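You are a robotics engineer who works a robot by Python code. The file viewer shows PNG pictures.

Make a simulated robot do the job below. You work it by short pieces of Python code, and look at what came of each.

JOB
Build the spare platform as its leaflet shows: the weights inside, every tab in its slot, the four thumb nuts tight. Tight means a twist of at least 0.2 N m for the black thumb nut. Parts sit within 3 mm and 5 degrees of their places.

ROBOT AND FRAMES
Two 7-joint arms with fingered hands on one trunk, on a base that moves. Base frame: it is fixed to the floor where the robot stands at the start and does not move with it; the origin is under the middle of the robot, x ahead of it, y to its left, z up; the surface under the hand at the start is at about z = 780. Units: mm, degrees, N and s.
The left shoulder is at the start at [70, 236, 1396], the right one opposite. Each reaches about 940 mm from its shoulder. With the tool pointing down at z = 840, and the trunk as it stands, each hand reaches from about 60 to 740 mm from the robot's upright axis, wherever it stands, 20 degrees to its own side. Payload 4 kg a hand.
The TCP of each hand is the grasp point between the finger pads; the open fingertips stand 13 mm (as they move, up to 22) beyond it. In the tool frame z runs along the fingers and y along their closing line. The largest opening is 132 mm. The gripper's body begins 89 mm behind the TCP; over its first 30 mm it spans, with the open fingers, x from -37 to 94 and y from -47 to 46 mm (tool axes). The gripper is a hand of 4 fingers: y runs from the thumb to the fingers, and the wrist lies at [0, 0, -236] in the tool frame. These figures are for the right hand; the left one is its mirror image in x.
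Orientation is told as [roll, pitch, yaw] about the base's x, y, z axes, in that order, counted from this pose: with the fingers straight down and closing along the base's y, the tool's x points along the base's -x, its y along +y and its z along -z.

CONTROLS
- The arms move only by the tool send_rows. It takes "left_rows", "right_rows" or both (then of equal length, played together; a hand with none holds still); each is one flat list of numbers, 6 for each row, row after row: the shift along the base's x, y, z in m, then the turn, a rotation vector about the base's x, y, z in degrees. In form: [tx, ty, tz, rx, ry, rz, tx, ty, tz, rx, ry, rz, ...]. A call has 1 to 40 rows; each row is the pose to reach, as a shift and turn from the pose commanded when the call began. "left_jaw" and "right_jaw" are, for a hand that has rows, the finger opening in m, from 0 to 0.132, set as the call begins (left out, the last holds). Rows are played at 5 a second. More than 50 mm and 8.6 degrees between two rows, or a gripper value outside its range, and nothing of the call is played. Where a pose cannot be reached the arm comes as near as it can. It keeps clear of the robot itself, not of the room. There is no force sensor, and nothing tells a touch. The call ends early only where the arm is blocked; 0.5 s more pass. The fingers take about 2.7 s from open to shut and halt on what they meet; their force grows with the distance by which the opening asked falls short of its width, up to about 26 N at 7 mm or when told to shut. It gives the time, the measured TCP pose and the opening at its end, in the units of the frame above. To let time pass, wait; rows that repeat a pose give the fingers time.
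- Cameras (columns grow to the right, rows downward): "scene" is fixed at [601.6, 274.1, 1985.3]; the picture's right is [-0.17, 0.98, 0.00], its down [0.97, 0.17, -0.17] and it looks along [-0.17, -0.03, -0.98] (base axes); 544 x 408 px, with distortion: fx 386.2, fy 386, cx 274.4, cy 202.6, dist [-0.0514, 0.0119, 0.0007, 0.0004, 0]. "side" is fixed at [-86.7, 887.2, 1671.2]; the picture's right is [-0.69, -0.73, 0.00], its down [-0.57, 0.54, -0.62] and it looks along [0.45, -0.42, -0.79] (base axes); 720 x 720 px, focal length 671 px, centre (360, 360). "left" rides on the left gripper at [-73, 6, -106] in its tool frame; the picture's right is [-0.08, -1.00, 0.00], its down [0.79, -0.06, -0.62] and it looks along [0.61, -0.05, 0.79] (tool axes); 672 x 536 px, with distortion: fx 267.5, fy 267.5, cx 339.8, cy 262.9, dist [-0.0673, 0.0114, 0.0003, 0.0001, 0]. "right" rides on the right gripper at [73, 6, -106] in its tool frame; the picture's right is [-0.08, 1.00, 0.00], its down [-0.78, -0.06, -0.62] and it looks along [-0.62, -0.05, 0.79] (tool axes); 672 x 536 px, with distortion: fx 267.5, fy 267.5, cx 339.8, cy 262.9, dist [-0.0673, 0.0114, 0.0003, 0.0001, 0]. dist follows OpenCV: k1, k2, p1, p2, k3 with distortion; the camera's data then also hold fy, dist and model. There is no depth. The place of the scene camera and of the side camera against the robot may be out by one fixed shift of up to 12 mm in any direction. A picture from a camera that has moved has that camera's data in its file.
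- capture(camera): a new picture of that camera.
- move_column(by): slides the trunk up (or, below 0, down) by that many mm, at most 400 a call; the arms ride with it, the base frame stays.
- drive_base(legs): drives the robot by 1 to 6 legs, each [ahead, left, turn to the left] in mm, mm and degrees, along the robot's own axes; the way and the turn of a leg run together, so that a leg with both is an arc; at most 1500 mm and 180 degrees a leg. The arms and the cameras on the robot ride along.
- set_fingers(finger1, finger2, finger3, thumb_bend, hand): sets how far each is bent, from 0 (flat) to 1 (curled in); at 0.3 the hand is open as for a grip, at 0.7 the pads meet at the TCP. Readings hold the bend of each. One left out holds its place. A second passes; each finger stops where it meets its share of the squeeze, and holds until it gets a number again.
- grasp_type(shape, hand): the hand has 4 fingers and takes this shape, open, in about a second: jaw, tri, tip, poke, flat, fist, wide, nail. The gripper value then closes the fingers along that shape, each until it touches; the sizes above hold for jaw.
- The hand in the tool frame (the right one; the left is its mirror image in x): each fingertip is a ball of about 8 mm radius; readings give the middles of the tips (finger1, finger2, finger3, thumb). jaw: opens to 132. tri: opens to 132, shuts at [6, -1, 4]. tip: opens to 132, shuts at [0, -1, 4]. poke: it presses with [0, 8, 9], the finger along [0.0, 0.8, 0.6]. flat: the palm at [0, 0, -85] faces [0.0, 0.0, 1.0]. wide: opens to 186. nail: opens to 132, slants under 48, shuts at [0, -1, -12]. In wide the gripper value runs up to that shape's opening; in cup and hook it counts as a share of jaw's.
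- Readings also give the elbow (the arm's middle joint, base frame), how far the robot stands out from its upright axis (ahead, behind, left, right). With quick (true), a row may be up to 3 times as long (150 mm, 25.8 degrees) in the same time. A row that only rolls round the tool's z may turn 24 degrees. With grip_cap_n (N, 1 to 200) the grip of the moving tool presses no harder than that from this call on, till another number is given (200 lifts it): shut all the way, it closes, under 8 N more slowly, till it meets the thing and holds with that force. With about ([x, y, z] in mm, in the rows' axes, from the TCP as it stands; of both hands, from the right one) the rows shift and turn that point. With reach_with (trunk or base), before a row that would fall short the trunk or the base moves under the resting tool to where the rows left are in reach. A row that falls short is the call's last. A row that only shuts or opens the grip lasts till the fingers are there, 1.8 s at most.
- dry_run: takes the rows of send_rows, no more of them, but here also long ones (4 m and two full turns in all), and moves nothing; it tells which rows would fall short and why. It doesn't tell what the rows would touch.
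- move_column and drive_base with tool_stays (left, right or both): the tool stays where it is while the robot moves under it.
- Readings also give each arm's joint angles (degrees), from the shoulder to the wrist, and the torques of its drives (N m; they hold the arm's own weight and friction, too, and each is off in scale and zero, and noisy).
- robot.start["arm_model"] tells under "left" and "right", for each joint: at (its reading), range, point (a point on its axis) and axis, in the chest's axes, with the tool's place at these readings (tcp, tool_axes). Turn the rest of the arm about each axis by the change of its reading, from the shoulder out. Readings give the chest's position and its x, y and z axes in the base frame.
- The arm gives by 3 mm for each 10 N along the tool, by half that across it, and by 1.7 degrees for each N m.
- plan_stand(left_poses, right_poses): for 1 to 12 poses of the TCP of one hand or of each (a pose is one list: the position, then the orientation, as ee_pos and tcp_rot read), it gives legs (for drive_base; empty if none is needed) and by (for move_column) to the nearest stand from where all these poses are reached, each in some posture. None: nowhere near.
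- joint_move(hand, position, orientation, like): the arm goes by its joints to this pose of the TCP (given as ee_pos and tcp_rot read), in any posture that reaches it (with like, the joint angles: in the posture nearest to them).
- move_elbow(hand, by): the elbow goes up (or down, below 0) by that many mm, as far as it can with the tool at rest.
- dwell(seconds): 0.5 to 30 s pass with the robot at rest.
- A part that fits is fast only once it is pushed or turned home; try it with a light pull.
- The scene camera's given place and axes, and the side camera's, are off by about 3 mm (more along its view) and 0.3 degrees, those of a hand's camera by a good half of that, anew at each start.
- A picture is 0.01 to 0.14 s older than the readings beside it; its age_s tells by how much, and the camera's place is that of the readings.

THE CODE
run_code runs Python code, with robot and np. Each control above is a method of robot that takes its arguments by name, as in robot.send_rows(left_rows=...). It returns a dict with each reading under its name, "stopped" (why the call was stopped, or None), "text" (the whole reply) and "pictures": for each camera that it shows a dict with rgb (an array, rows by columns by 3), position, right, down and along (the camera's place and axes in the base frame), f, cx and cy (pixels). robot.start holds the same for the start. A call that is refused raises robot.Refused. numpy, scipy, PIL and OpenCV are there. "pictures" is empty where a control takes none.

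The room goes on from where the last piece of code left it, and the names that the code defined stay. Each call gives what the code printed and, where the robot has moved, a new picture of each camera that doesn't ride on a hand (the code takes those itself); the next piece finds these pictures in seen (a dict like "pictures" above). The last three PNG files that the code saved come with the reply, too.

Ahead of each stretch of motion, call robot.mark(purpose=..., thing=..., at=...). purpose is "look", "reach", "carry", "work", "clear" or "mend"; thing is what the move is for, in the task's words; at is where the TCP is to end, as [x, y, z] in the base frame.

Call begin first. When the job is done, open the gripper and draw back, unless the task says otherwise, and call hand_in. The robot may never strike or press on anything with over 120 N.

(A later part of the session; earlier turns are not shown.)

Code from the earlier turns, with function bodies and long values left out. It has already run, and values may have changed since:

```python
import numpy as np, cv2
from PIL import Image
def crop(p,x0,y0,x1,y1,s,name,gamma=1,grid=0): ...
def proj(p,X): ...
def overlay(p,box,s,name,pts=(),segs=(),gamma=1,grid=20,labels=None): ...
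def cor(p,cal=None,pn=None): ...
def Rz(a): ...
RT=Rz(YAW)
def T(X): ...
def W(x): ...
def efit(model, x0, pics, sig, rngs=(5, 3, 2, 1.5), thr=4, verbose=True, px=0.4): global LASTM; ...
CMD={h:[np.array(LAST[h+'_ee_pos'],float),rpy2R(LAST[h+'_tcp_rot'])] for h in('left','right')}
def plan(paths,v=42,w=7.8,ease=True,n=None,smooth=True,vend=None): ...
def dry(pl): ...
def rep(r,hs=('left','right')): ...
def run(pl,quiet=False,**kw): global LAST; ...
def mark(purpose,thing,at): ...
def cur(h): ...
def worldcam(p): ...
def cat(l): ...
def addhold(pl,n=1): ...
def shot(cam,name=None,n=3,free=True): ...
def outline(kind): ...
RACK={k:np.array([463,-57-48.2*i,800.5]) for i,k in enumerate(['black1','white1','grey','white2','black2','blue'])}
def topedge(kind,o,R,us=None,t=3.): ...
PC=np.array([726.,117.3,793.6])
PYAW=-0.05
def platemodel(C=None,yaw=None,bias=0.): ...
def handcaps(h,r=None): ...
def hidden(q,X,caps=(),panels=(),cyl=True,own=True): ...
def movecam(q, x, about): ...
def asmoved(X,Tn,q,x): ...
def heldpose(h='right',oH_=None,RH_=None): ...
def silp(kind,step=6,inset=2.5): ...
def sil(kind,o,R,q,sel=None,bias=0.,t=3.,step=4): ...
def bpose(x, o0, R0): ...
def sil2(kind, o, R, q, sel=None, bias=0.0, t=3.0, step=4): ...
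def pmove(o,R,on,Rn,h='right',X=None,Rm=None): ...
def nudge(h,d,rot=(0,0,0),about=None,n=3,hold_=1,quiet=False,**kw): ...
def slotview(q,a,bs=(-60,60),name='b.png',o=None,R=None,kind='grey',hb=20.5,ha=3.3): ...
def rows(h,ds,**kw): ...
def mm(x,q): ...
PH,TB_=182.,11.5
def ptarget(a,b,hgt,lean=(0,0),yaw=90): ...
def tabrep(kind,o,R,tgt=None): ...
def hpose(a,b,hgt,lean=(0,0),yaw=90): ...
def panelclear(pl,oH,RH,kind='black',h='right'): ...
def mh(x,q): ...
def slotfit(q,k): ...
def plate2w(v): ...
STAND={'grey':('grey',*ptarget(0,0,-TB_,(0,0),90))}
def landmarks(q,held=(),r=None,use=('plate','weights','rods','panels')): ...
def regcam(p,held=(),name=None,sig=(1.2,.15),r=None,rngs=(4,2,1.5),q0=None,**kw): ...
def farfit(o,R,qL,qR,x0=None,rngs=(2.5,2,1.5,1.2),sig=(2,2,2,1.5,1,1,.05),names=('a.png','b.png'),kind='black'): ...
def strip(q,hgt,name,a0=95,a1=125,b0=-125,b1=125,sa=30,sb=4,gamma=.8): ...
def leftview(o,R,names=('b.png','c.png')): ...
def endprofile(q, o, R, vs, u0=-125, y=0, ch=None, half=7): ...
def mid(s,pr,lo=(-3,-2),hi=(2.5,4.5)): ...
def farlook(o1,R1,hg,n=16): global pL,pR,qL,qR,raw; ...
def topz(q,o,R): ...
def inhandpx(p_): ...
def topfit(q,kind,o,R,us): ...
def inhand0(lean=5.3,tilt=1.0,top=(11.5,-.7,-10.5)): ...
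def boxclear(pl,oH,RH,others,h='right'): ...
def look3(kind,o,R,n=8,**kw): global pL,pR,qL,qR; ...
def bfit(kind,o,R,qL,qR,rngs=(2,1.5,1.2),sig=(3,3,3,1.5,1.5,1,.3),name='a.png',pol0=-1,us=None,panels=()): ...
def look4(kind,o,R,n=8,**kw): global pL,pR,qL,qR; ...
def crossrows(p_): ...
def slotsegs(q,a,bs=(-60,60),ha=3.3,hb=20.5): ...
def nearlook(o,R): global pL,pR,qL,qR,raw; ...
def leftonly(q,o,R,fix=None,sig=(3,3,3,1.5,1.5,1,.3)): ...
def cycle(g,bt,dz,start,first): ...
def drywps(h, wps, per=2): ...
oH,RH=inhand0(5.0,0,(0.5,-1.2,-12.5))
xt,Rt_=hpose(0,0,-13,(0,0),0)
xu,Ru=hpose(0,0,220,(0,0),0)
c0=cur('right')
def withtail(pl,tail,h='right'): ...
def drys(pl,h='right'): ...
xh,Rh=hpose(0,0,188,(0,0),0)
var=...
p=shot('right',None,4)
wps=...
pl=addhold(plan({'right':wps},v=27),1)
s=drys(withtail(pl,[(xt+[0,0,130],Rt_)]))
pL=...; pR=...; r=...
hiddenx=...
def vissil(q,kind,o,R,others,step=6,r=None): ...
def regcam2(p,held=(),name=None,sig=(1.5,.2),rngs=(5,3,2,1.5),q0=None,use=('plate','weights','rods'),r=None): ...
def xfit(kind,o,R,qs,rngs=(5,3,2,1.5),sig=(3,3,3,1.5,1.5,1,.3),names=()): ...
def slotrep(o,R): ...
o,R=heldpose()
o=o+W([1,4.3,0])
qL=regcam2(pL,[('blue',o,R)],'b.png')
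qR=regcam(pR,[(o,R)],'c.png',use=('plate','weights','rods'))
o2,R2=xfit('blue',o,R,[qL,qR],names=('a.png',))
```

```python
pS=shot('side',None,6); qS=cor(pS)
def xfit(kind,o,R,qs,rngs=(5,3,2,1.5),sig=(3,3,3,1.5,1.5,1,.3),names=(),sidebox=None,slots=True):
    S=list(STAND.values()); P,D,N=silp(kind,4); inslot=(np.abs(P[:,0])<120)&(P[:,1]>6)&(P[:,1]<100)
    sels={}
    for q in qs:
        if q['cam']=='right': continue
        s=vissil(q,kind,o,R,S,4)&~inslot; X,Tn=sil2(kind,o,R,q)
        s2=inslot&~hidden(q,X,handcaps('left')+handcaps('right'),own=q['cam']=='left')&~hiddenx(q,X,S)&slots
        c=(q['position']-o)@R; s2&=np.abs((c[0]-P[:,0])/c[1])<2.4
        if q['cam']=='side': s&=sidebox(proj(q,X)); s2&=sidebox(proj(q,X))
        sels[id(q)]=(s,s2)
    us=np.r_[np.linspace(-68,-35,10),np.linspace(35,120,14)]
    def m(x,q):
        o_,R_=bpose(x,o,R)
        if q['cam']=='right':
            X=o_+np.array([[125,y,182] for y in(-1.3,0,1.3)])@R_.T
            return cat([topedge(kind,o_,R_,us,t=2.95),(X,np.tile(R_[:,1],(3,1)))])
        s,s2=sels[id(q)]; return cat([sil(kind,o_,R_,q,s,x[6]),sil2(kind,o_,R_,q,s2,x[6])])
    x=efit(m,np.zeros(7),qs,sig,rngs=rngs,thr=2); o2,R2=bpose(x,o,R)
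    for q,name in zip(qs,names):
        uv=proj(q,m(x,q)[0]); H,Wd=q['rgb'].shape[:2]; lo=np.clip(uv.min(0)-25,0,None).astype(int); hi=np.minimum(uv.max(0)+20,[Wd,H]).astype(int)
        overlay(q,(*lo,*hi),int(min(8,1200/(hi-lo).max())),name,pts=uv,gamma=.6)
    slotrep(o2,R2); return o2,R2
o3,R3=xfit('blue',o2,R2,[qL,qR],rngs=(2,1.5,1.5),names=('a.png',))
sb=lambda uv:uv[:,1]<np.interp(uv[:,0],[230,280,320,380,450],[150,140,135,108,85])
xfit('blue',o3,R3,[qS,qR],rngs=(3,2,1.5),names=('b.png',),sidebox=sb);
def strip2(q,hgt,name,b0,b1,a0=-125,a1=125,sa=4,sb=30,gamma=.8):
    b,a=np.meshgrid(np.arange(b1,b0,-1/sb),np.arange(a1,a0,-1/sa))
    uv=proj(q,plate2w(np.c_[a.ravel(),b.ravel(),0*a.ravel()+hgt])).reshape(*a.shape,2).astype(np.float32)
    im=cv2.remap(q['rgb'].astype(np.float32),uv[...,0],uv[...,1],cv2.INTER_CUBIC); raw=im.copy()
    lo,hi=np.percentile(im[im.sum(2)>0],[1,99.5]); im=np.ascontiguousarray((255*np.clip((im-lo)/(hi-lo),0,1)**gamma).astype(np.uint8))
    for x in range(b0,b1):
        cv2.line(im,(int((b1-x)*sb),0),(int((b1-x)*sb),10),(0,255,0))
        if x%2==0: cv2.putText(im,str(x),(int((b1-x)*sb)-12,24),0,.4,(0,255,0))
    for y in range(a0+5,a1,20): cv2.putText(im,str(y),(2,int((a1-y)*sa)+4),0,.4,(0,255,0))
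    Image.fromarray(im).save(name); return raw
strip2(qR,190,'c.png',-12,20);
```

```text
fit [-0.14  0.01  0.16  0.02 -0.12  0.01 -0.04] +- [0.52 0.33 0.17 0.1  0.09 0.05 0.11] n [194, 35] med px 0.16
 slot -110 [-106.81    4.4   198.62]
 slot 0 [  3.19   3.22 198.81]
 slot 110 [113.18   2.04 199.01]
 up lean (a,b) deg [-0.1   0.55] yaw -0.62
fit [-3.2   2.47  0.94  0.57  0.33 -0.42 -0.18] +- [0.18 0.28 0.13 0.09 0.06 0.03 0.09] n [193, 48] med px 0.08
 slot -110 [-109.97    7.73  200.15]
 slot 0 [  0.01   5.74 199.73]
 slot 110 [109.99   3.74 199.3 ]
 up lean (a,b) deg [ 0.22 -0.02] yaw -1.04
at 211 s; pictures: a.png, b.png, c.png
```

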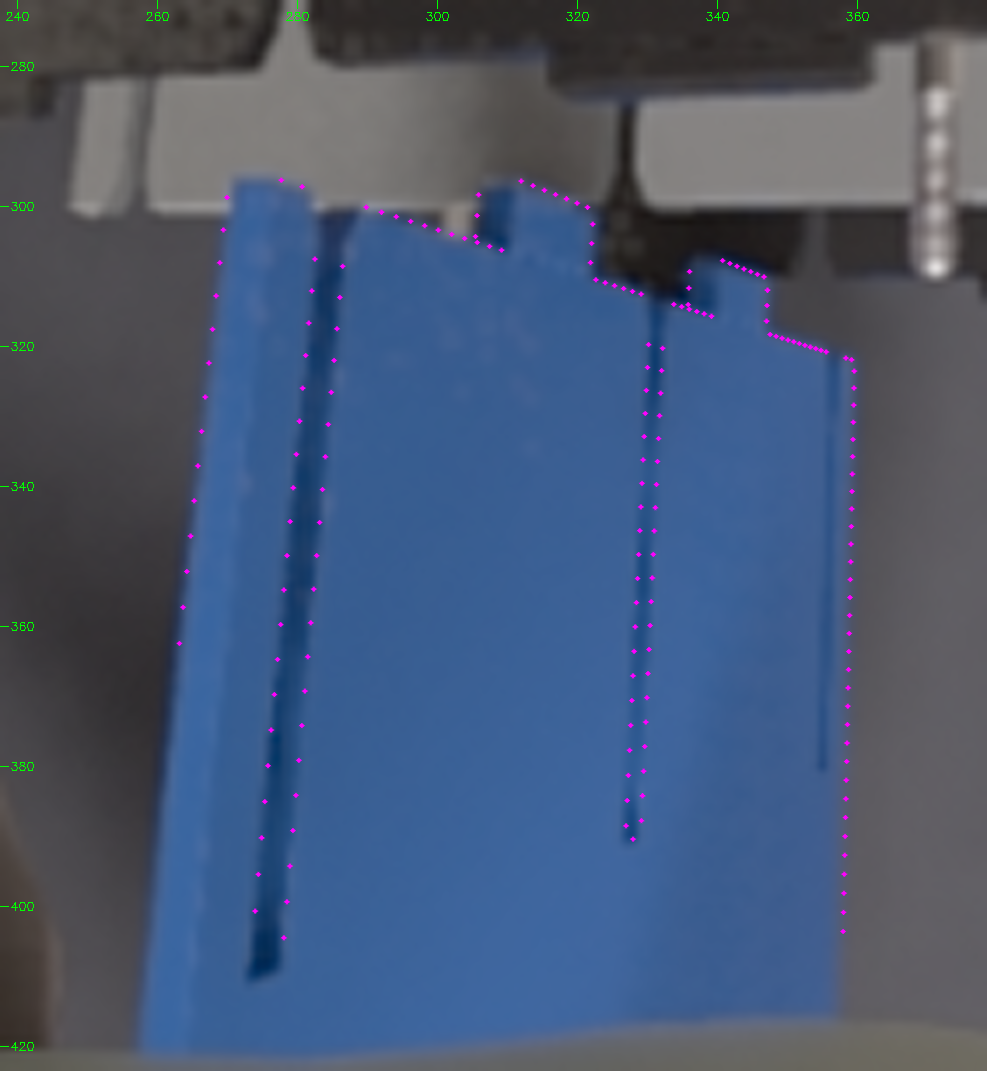

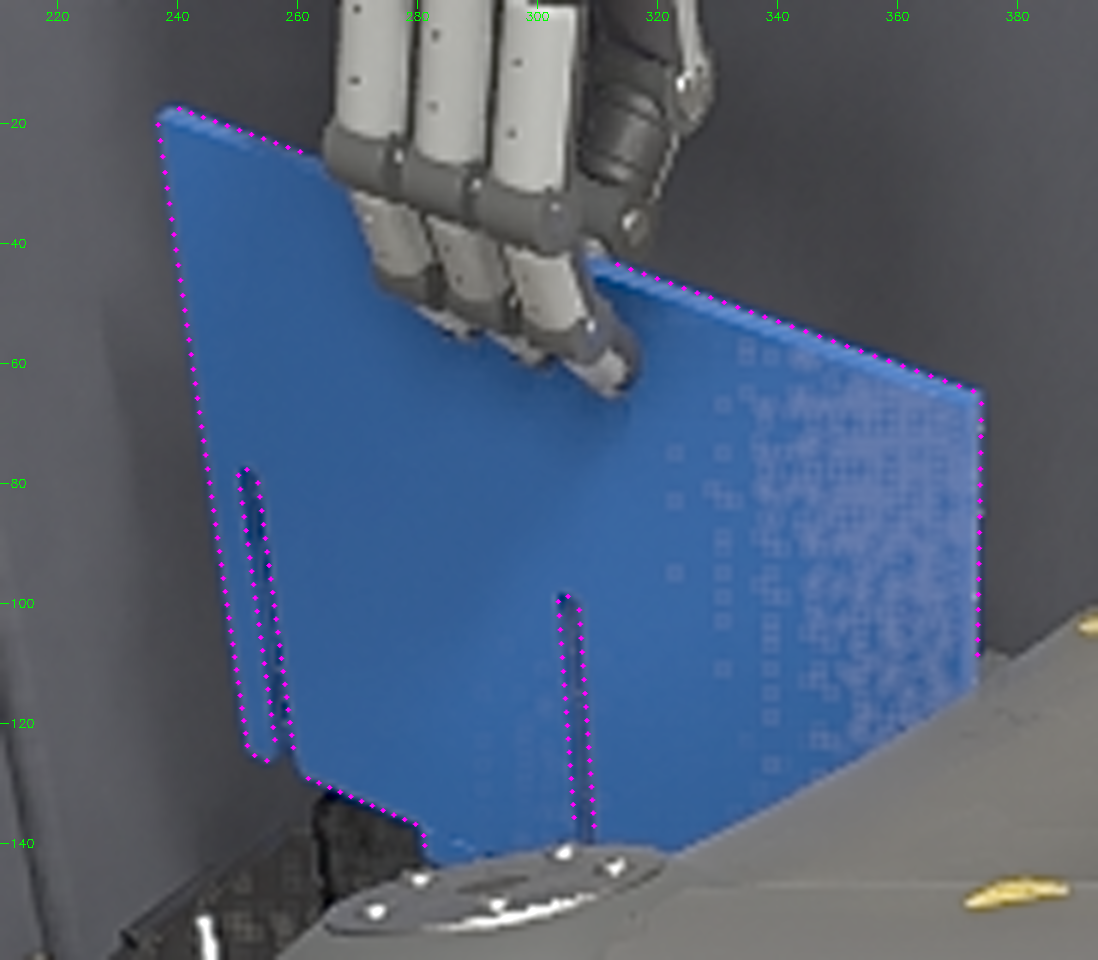

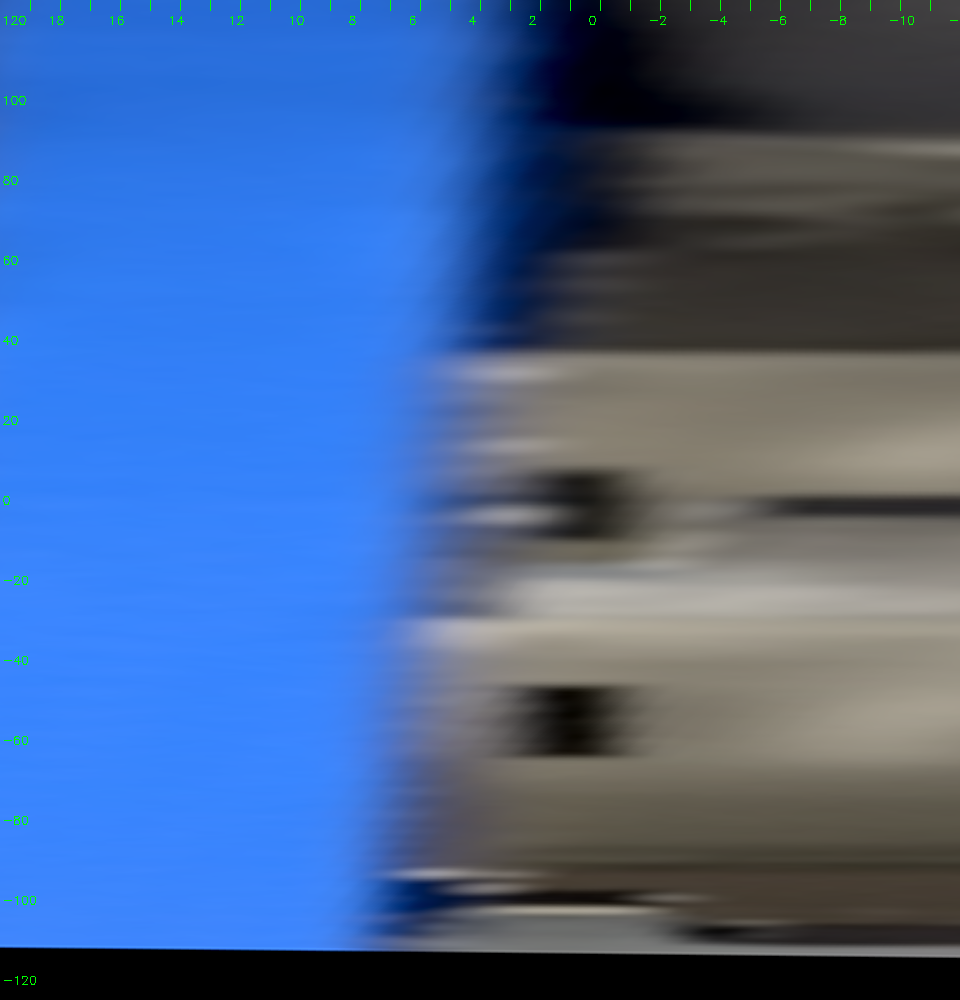

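```python
def xpose(a,b,sh,lean=(0,0),yaw=0): return ptarget(a,b,sh-TB_,lean,yaw)
o3,R3=xpose(-.6,5.5,199.5,(0.1,0),-1.04)
on,Rn=xpose(0,0,185,(0,0),0); tg=pmove(o3,R3,on,Rn)
r=run(addhold(plan({'right':[tg]},n=4),1))
def xlook(kind,o,R,bt,side=True,hg=None,box=None):
    global pL,pR,pS,qL,qR,qS
    pL=shot('left',None,8); pR=shot('right',None,8); pS=shot('side',None,6); qS=cor(pS)
    qL=regcam2(pL,[(kind,o,R)]); qR=regcam(pR,[(o,R)],use=('plate','weights','rods'))
    print('left+right'); a=xfit(kind,o,R,[qL,qR],rngs=(4,2,1.5,1.5),names=('a.png',)); b=None
    if side: print('side+right'); b=xfit(kind,o,R,[qS,qR],rngs=(3,2,1.5),sidebox=sb,names=('b.png',))
    strip2(qR,(o-W(PC))[2]-5 if hg is None else hg,'c.png',bt-14,bt+16); return a,b
A_,B_=xlook('blue',on,Rn,0)
```

```text
right t 212.2 at [ 726.48  117.47 1148.7 ] err [-0.36  3.37  0.45] [ 0.2  -0.1  -0.09] w 1.4
    q [-56.3, 136.6, 33.3, 88.2, -53.4, 26.9, 60.0] tau [20.4, 7.98, 7.35, -2.45, 0.37, 0.05, -0.03] elb [ 490.  -49. 1578.]
fit [-1.83  0.68  0.16 -0.12 -0.05  0.11  0.28  0.    0.01 -0.45  0.06] +- [0.21 0.15 0.28 0.04 0.06 0.03 0.12 0.2  0.18 0.04 0.08] n [288] med px 0.14
fit [-0.53 -0.2   0.48  0.07 -0.03 -0.14  0.58 -0.05  0.09] +- [0.48 0.56 0.43 0.07 0.07 0.05 0.11 0.11 0.09] n [173] med px 0.16
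left+right
fit [-0.21 -0.56 -0.72  0.16 -0.12 -0.   -0.1 ] +- [0.35 0.26 0.16 0.08 0.08 0.03 0.09] n [191, 48] med px 0.11
 slot -110 [-110.21   -0.56  184.05]
 slot 0 [ -0.21  -0.56 184.28]
 slot 110 [109.79  -0.56 184.51]
 up lean (a,b) deg [-0.12 -0.16] yaw -0.0
side+right
fit [ 0.32 -0.68 -0.44  0.12 -0.12 -0.02 -0.1 ] +- [0.19 0.3  0.13 0.09 0.06 0.03 0.09] n [177, 48] med px 0.09
 slot -110 [-109.68   -0.64  184.33]
 slot 0 [  0.32  -0.68 184.56]
 slot 110 [110.32  -0.72 184.79]
 up lean (a,b) deg [-0.12 -0.12] yaw -0.02
at 212 s; pictures: scene, side, a.png, b.png, c.png
```

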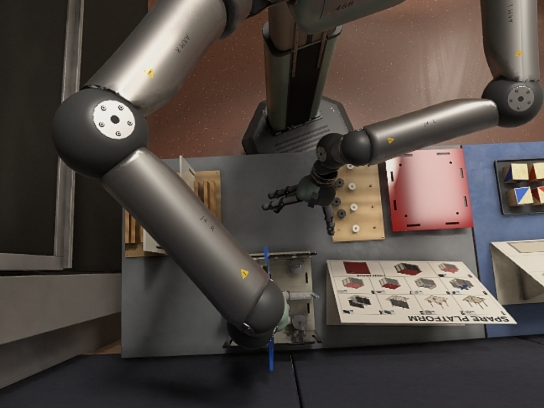

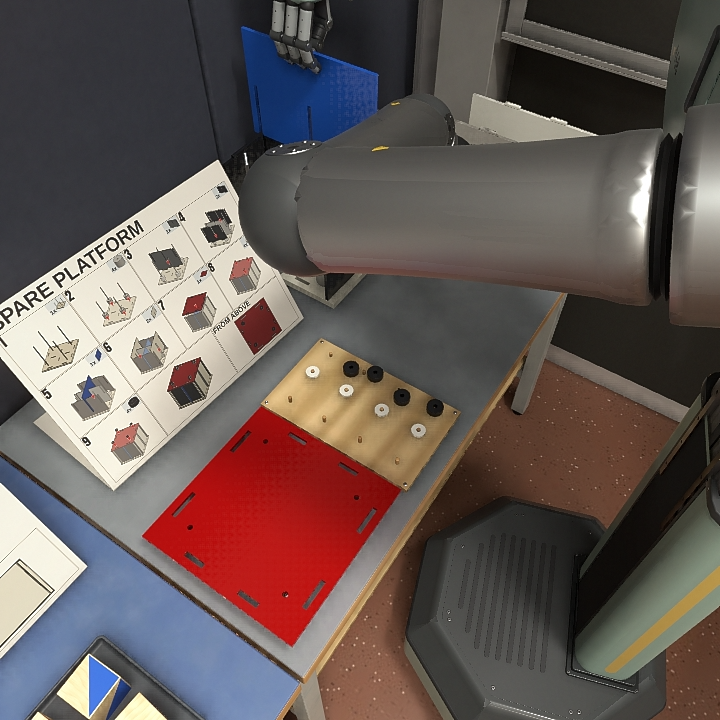

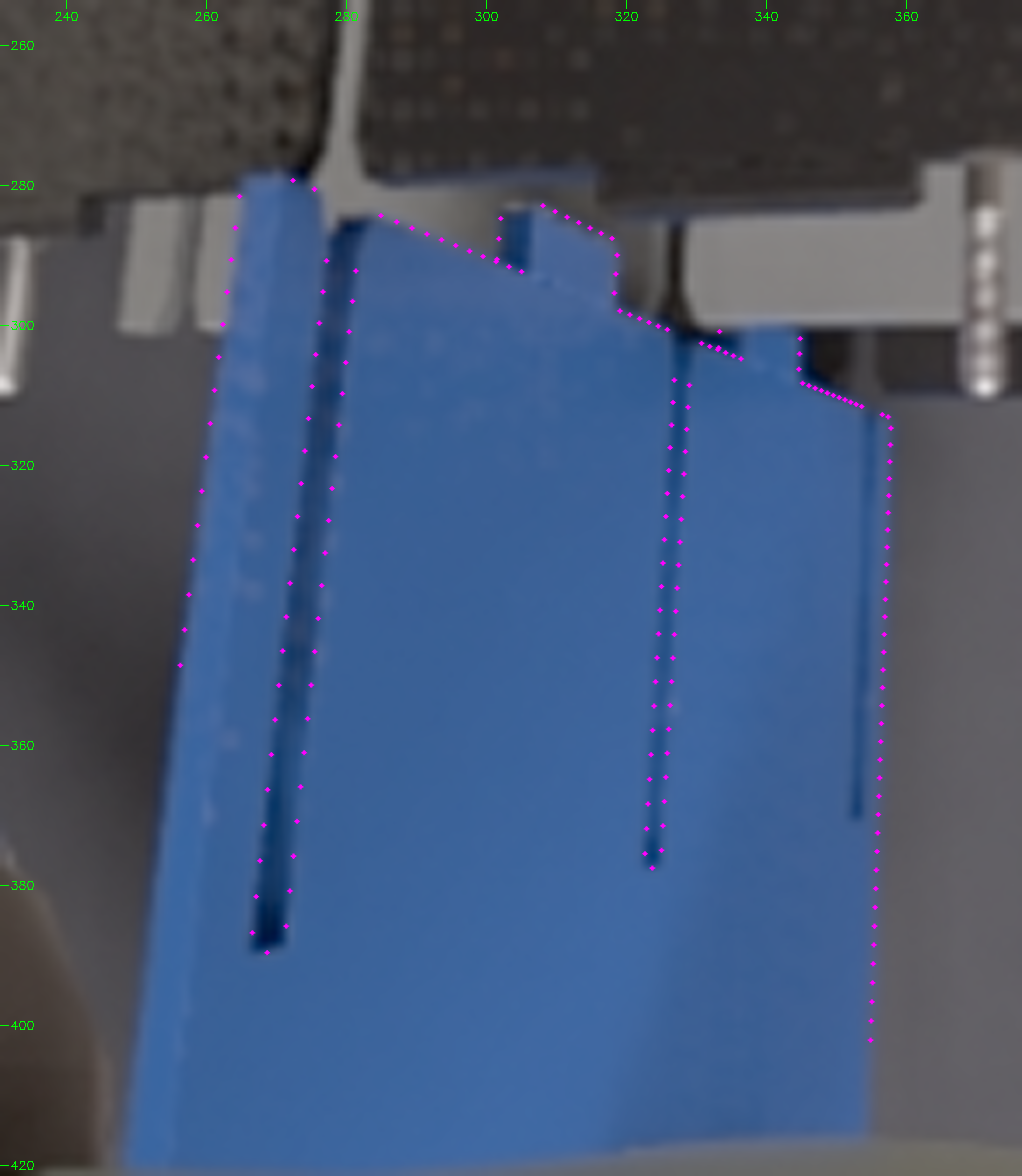

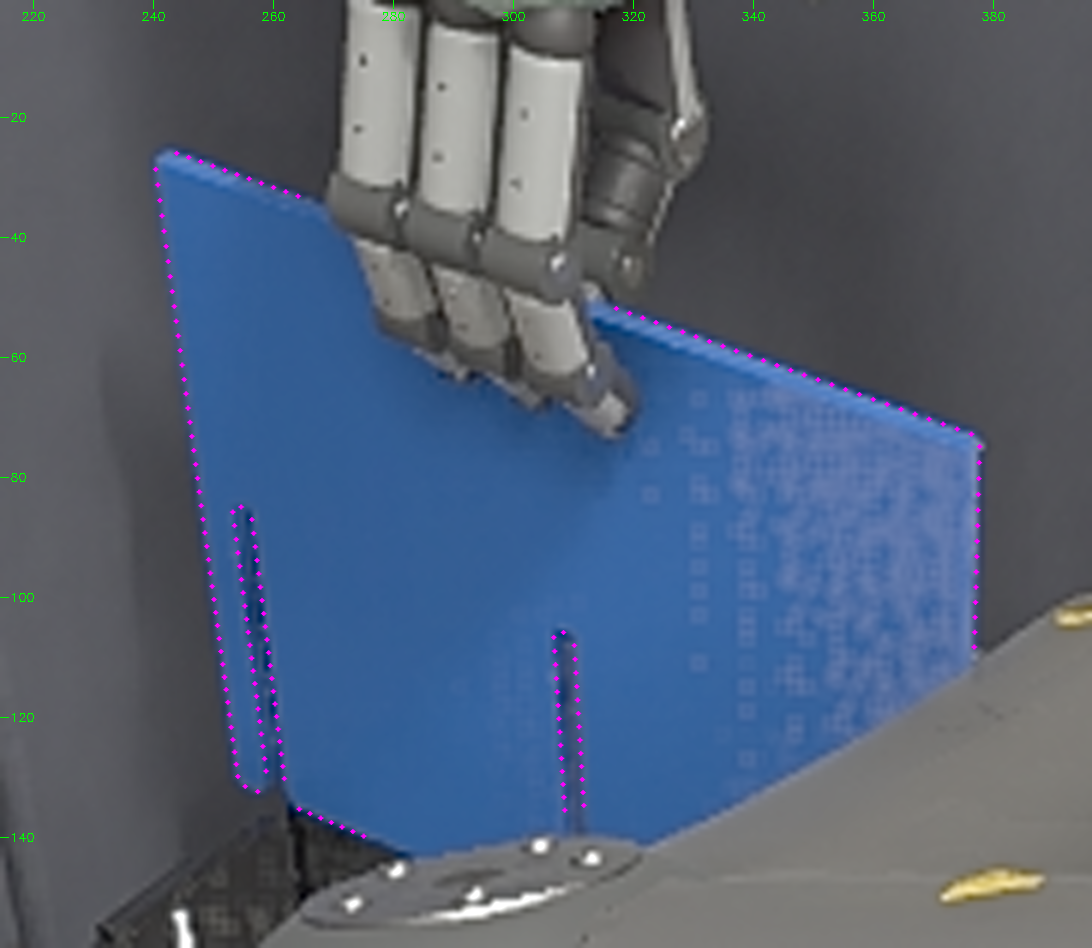

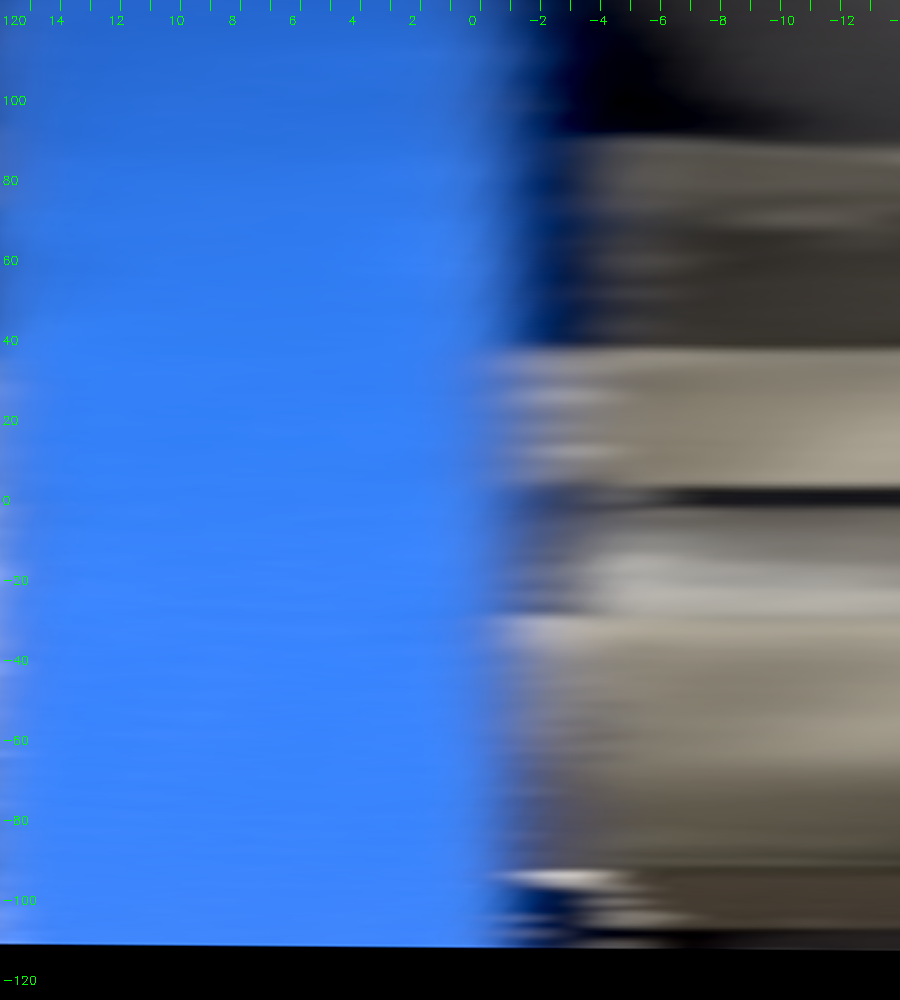

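```python
mark('work','blue panel',cur('right')+[0,0,-186])
r=rows('right',[[0,.4,-1.5],[0,.6,-4],[0,.6,-7],[0,.6,-11],[0,.6,-15],[0,.6,-19],[0,.6,-22],[0,.6,-22]])
A_,B_=xlook('blue',*xpose(0,0,162.5),0)
```

```text
right t 214.0 at [ 726.41  116.25 1124.6 ] err [-0.43  1.56 -1.65] [ 0.2  -0.1  -0.09] w 1.4
    q [-59.0, 136.6, 33.2, 87.8, -51.3, 25.3, 60.4] tau [20.6, 6.74, 7.02, -2.98, 0.21, 0.05, 0.04] elb [ 491.  -50. 1566.]
fit [-1.81  0.73  0.25 -0.11 -0.04  0.09  0.32 -0.   -0.01 -0.43  0.04] +- [0.22 0.15 0.28 0.04 0.06 0.03 0.13 0.2  0.19 0.05 0.08] n [282] med px 0.14
fit [-1.19 -0.49  0.32  0.09 -0.07 -0.05  0.35 -0.07  0.01] +- [0.52 0.61 0.43 0.08 0.08 0.05 0.11 0.1  0.09] n [166] med px 0.18
left+right
fit [ 0.33 -0.38 -0.96  0.34 -0.33  0.21 -0.1 ] +- [0.33 0.29 0.19 0.09 0.1  0.03 0.09] n [139, 51] med px 0.11
 slot -110 [-109.67   -0.79  160.91]
 slot 0 [  0.33  -0.38 161.54]
 slot 110 [110.33   0.03 162.18]
 up lean (a,b) deg [-0.33 -0.34] yaw 0.21
side+right
fit [-0.01 -0.39 -0.82  0.34 -0.14  0.22 -0.2 ] +- [0.24 0.43 0.13 0.14 0.06 0.03 0.1 ] n [148, 51] med px 0.11
 slot -110 [-110.01   -0.81  161.42]
 slot 0 [ -0.01  -0.39 161.68]
 slot 110 [109.99   0.03 161.94]
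 up lean (a,b) deg [-0.13 -0.34] yaw 0.22
at 214 s; pictures: scene, side, a.png, b.png, c.png
```

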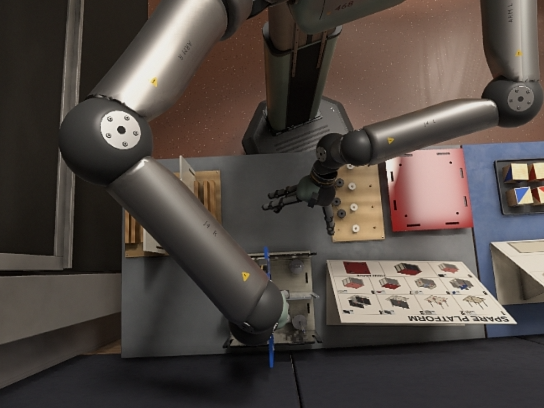

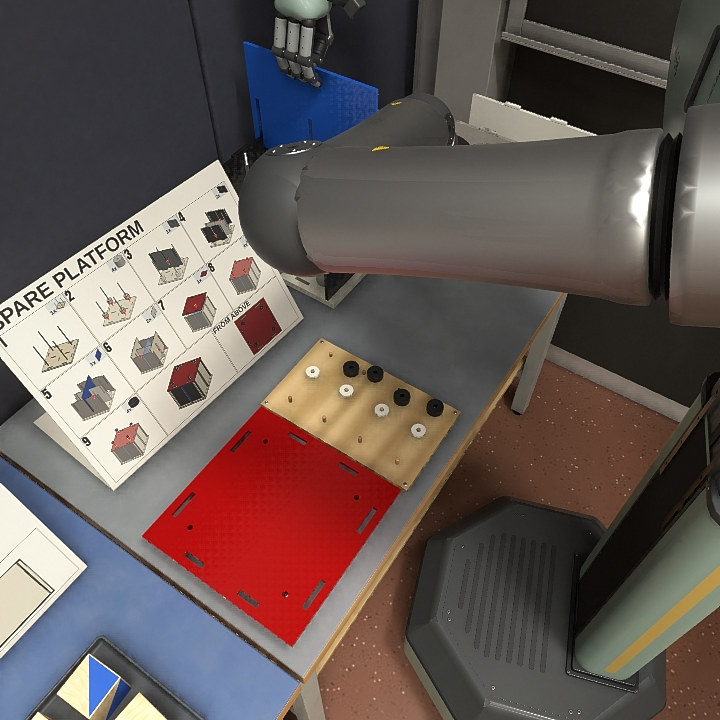

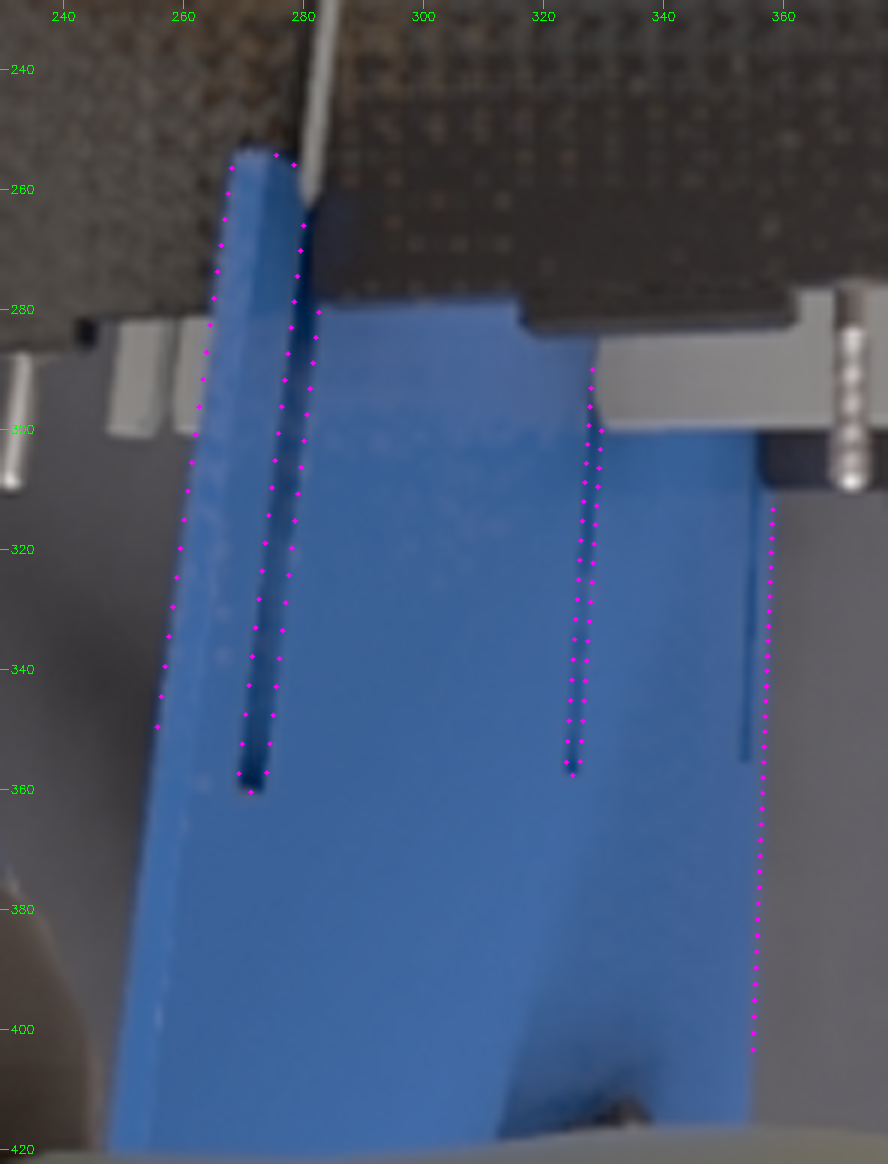

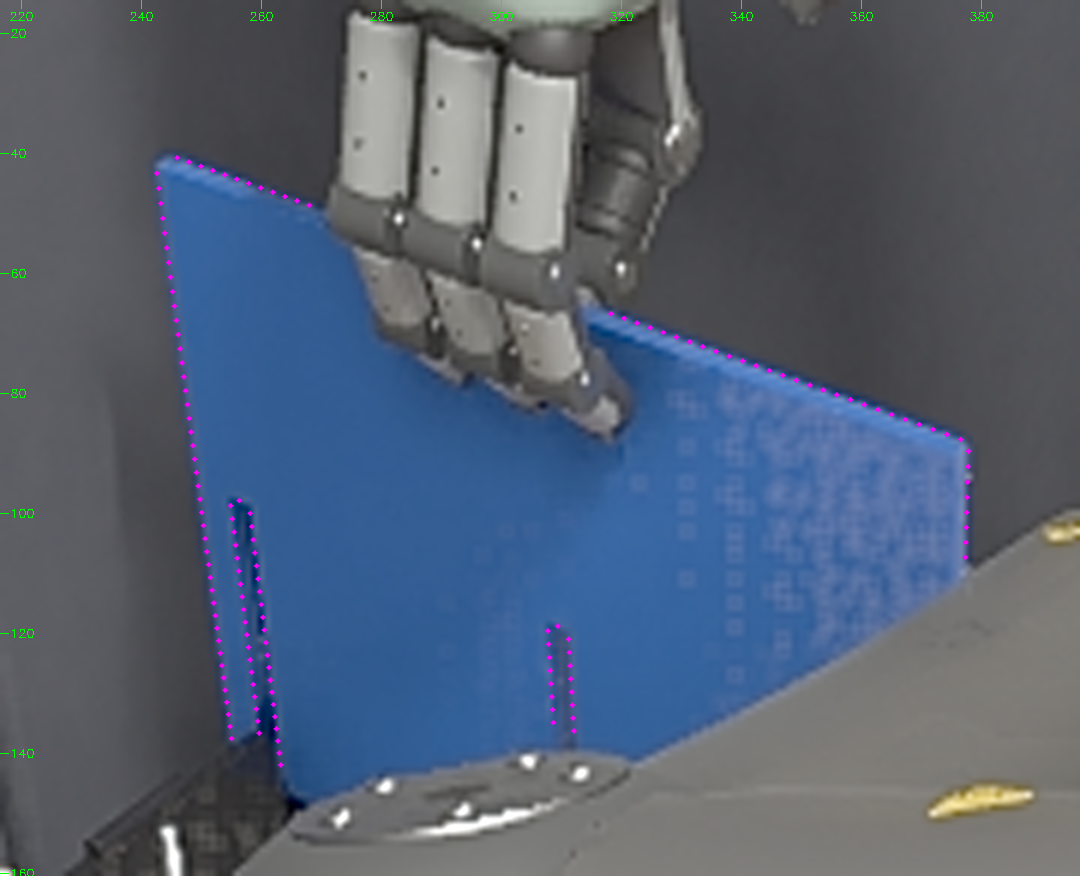

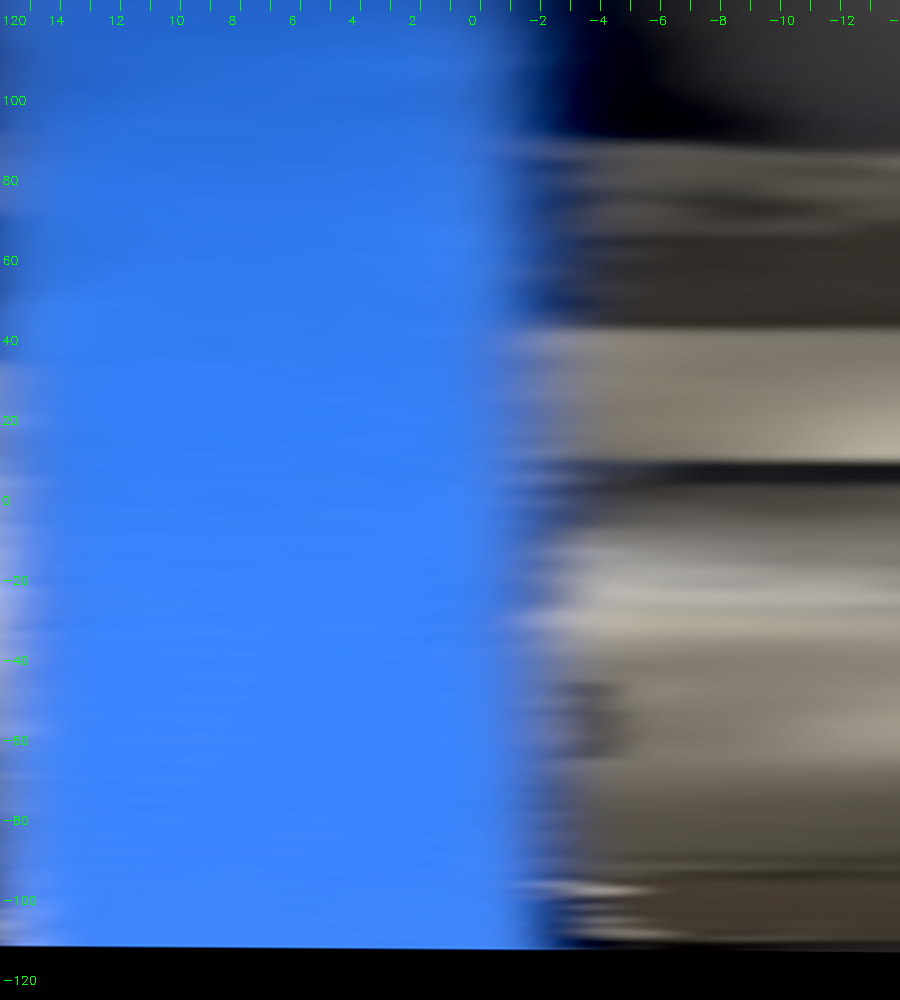

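```python
r=rows('right',[[.1,.4,-4],[.3,.9,-11],[.3,1.1,-17],[.3,1.1,-20]])
r=robot.move_column(by=-105,tool_stays='left'); LAST=r; CMD['right'][0]=CMD['right'][0]+[0,0,-105]; rep(r); print(r['chest position'],r['stopped'])
A_,B_=xlook('blue',*xpose(0,0,36.5),0,side=False)
```

```text
right t 215.2 at [ 726.6   117.54 1105.1 ] err [-0.54  1.75 -1.15] [ 0.2  -0.1  -0.09] w 1.6
    q [-61.7, 137.1, 33.4, 86.9, -49.3, 24.2, 60.9] tau [20.27, 6.86, 6.93, -2.31, 0.43, 0.06, 0.06] elb [ 498.  -45. 1556.]
left t 217.4 at [527.25 213.7  984.7 ] err [-1.75  2.7  -0.3 ] [-0.19 -0.02 -0.11] w 132.1
    q [79.5, -6.0, -97.8, 100.8, -64.7, -41.9, 53.4] tau [15.78, -1.64, 8.92, 1.52, 0.73, -0.43, -0.06] elb [ 380.  578. 1281.]
right t 217.4 at [ 728.06  118.55 1000.5 ] err [ 0.92  2.75 -0.75] [ 0.2  -0.1  -0.09] w 1.6
    q [-61.8, 137.0, 33.8, 86.7, -49.8, 24.3, 60.6] tau [19.77, 6.84, 7.0, -2.68, 0.62, 0.09, 0.02] elb [ 498.  -43. 1449.]
[-9.7, 292.3, 1346.8] None
fit [-0.41 -0.3   0.67 -0.07 -0.13  0.02  0.34 -0.   -0.05 -0.41  0.12] +- [0.24 0.15 0.28 0.04 0.05 0.03 0.14 0.2  0.2  0.05 0.09] n [264] med px 0.15
fit [-1.83 -1.79  0.11  0.18 -0.2  -0.09  0.27  0.06 -0.11] +- [0.13 0.6  0.27 0.11 0.04 0.03 0.08 0.07 0.04] n [124] med px 0.11
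left+right
fit [ 0.68 -0.5   0.61 -0.05  0.29  0.1  -0.05] +- [0.28 0.26 0.13 0.08 0.06 0.03 0.12] n [106, 49] med px 0.11
 slot -110 [-109.32   -0.7    37.66]
 slot 0 [ 0.68 -0.5  37.11]
 slot 110 [110.67  -0.3   36.56]
 up lean (a,b) deg [0.29 0.05] yaw 0.1
at 217 s; pictures: scene, side, a.png, c.png
```

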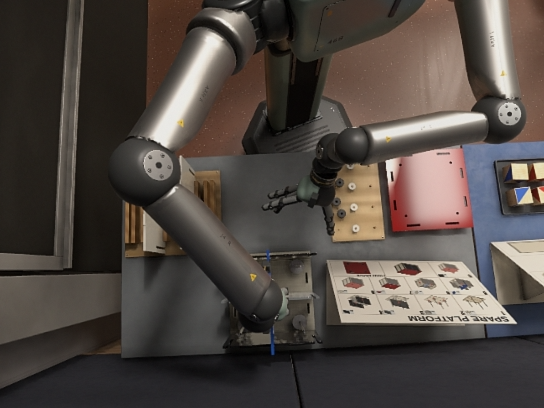

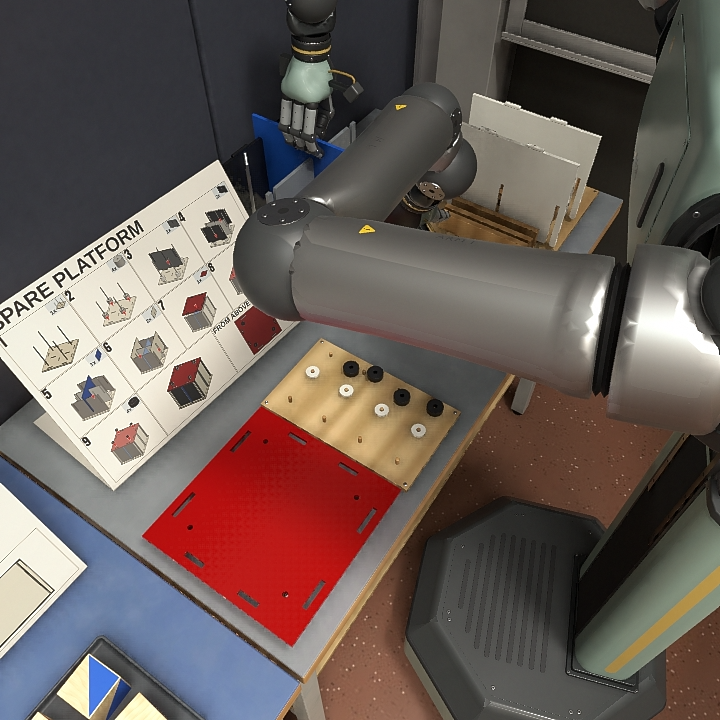

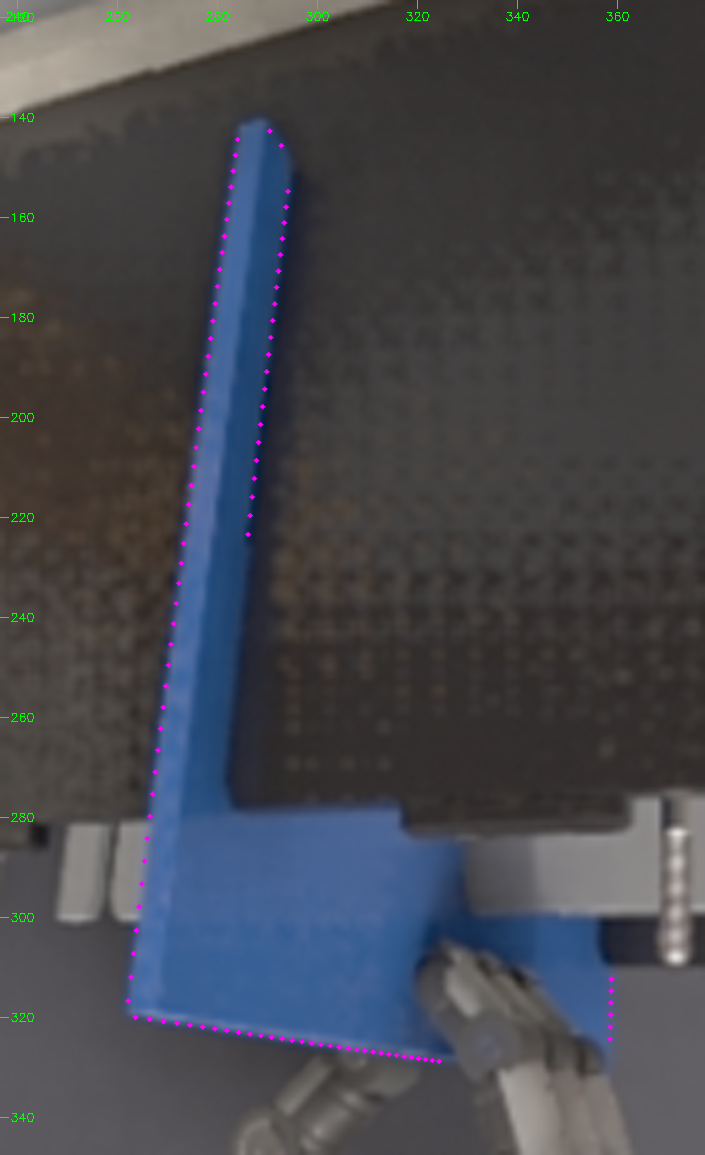

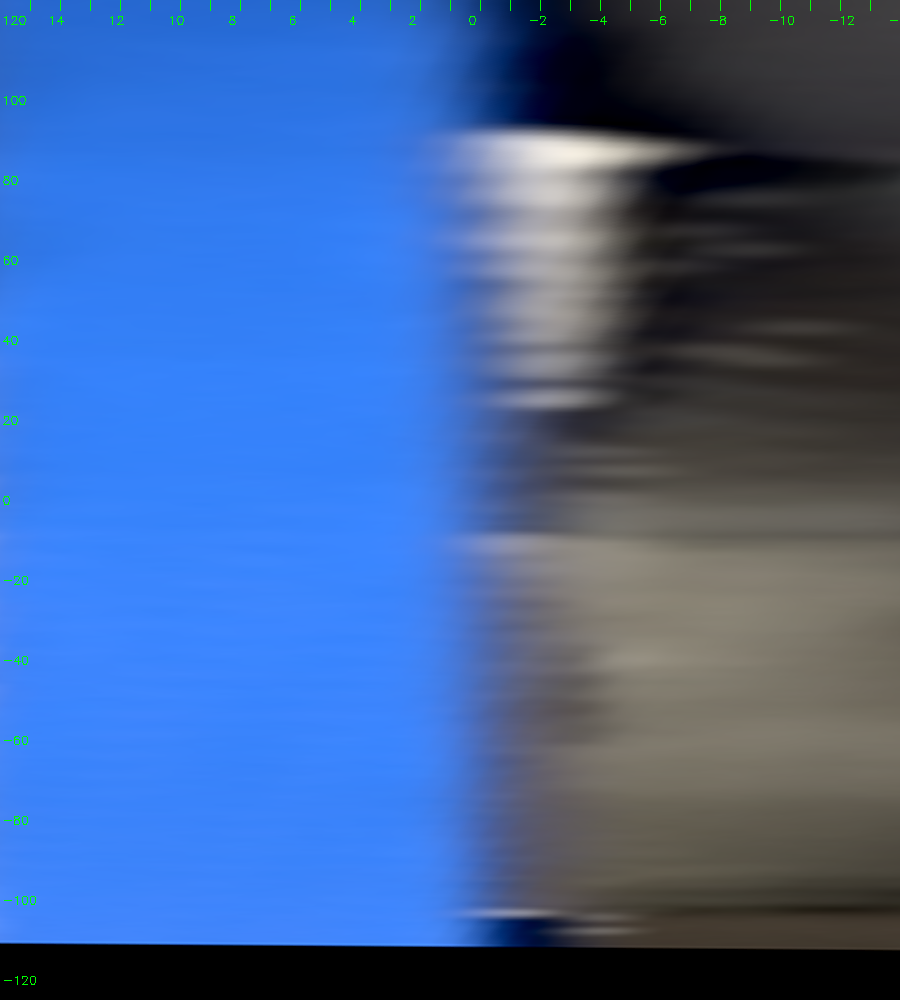

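```python
r=rows('right',[[-.3,0,-4],[-.6,0,-11],[-.8,0,-18],[-.8,0,-22.5],[-.8,0,-23.5],[-.8,0,-23.5]])
A_,B_=xlook('blue',*xpose(0,0,13.5),0,side=False,hg=2)
def tabprof(q,bt,hg=2,half=8):
    raw=strip2(q,hg,'c.png',bt-14,bt+16,gamma=.8); b=np.arange(bt+16,bt-14,-1/30); a=np.arange(125,-125,-.25); s=np.arange(bt-half,bt+.1,.5); print(s)
    for a0,a1 in[(-90,-68),(-57,-34),(-26,-10)]:
        for nm,g_ in(('lum',raw.mean(2)),('B-R',raw[...,2]-raw[...,0])):
            print((a0,a1),nm,np.round(np.interp(s,b[::-1],np.median(g_[(a>a0)&(a<a1)],0)[::-1])).astype(int))
tabprof(qR,0)
```

```text
right t 218.7 at [726.92 118.5  989.6 ] err [ 0.58  2.7  11.85] [-0.19 -0.6  -0.39] w 3.9
    q [-63.6, 137.5, 33.7, 85.6, -48.7, 23.5, 60.7] tau [6.61, 6.84, 3.43, 3.16, 1.79, 0.34, 0.0] elb [ 504.  -41. 1443.]
fit [-1.89  0.13  0.09 -0.09 -0.09  0.05  0.39  0.   -0.04 -0.41  0.2 ] +- [0.25 0.15 0.28 0.04 0.05 0.03 0.16 0.2  0.19 0.05 0.09] n [265] med px 0.14
fit [-1.49 -2.03  0.44  0.23 -0.16 -0.03  0.25  0.06 -0.12] +- [0.12 0.84 0.26 0.15 0.03 0.04 0.08 0.07 0.04] n [118] med px 0.13
left+right
fit [-11.24   7.79   8.01   2.66   3.77   0.06  -0.47] +- [0.72 0.57 0.31 0.17 0.2  0.09 0.13] n [81, 48] med px 0.13
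 slot -110 [-121.      7.51   28.74]
 slot 0 [-11.24   7.79  21.51]
 slot 110 [98.52  8.07 14.28]
 up lean (a,b) deg [ 3.77 -2.66] yaw 0.14
[-8.  -7.5 -7.  -6.5 -6.  -5.5 -5.  -4.5 -4.  -3.5 -3.  -2.5 -2.  -1.5 -1.  -0.5  0. ]
(-90, -68) lum [64 64 64 65 66 66 66 66 65 63 61 60 61 62 65 71 78]
(-90, -68) B-R [-13 -13 -13 -13 -13 -13 -12 -11  -9  -7  -4   0   7  18  33  53  75]
(-57, -34) lum [73 74 75 76 77 78 77 76 74 71 67 65 63 64 67 73 79]
(-57, -34) B-R [-14 -14 -14 -14 -14 -13 -12 -10  -7  -4   0   5  13  25  39  58  77]
(-26, -10) lum [81 82 83 85 87 88 87 86 84 80 76 73 71 71 73 77 82]
(-26, -10) B-R [-14 -14 -15 -15 -15 -14 -13 -12 -10  -8  -4   2  11  22  38  55  75]
at 219 s; pictures: scene, side, a.png, c.png
```

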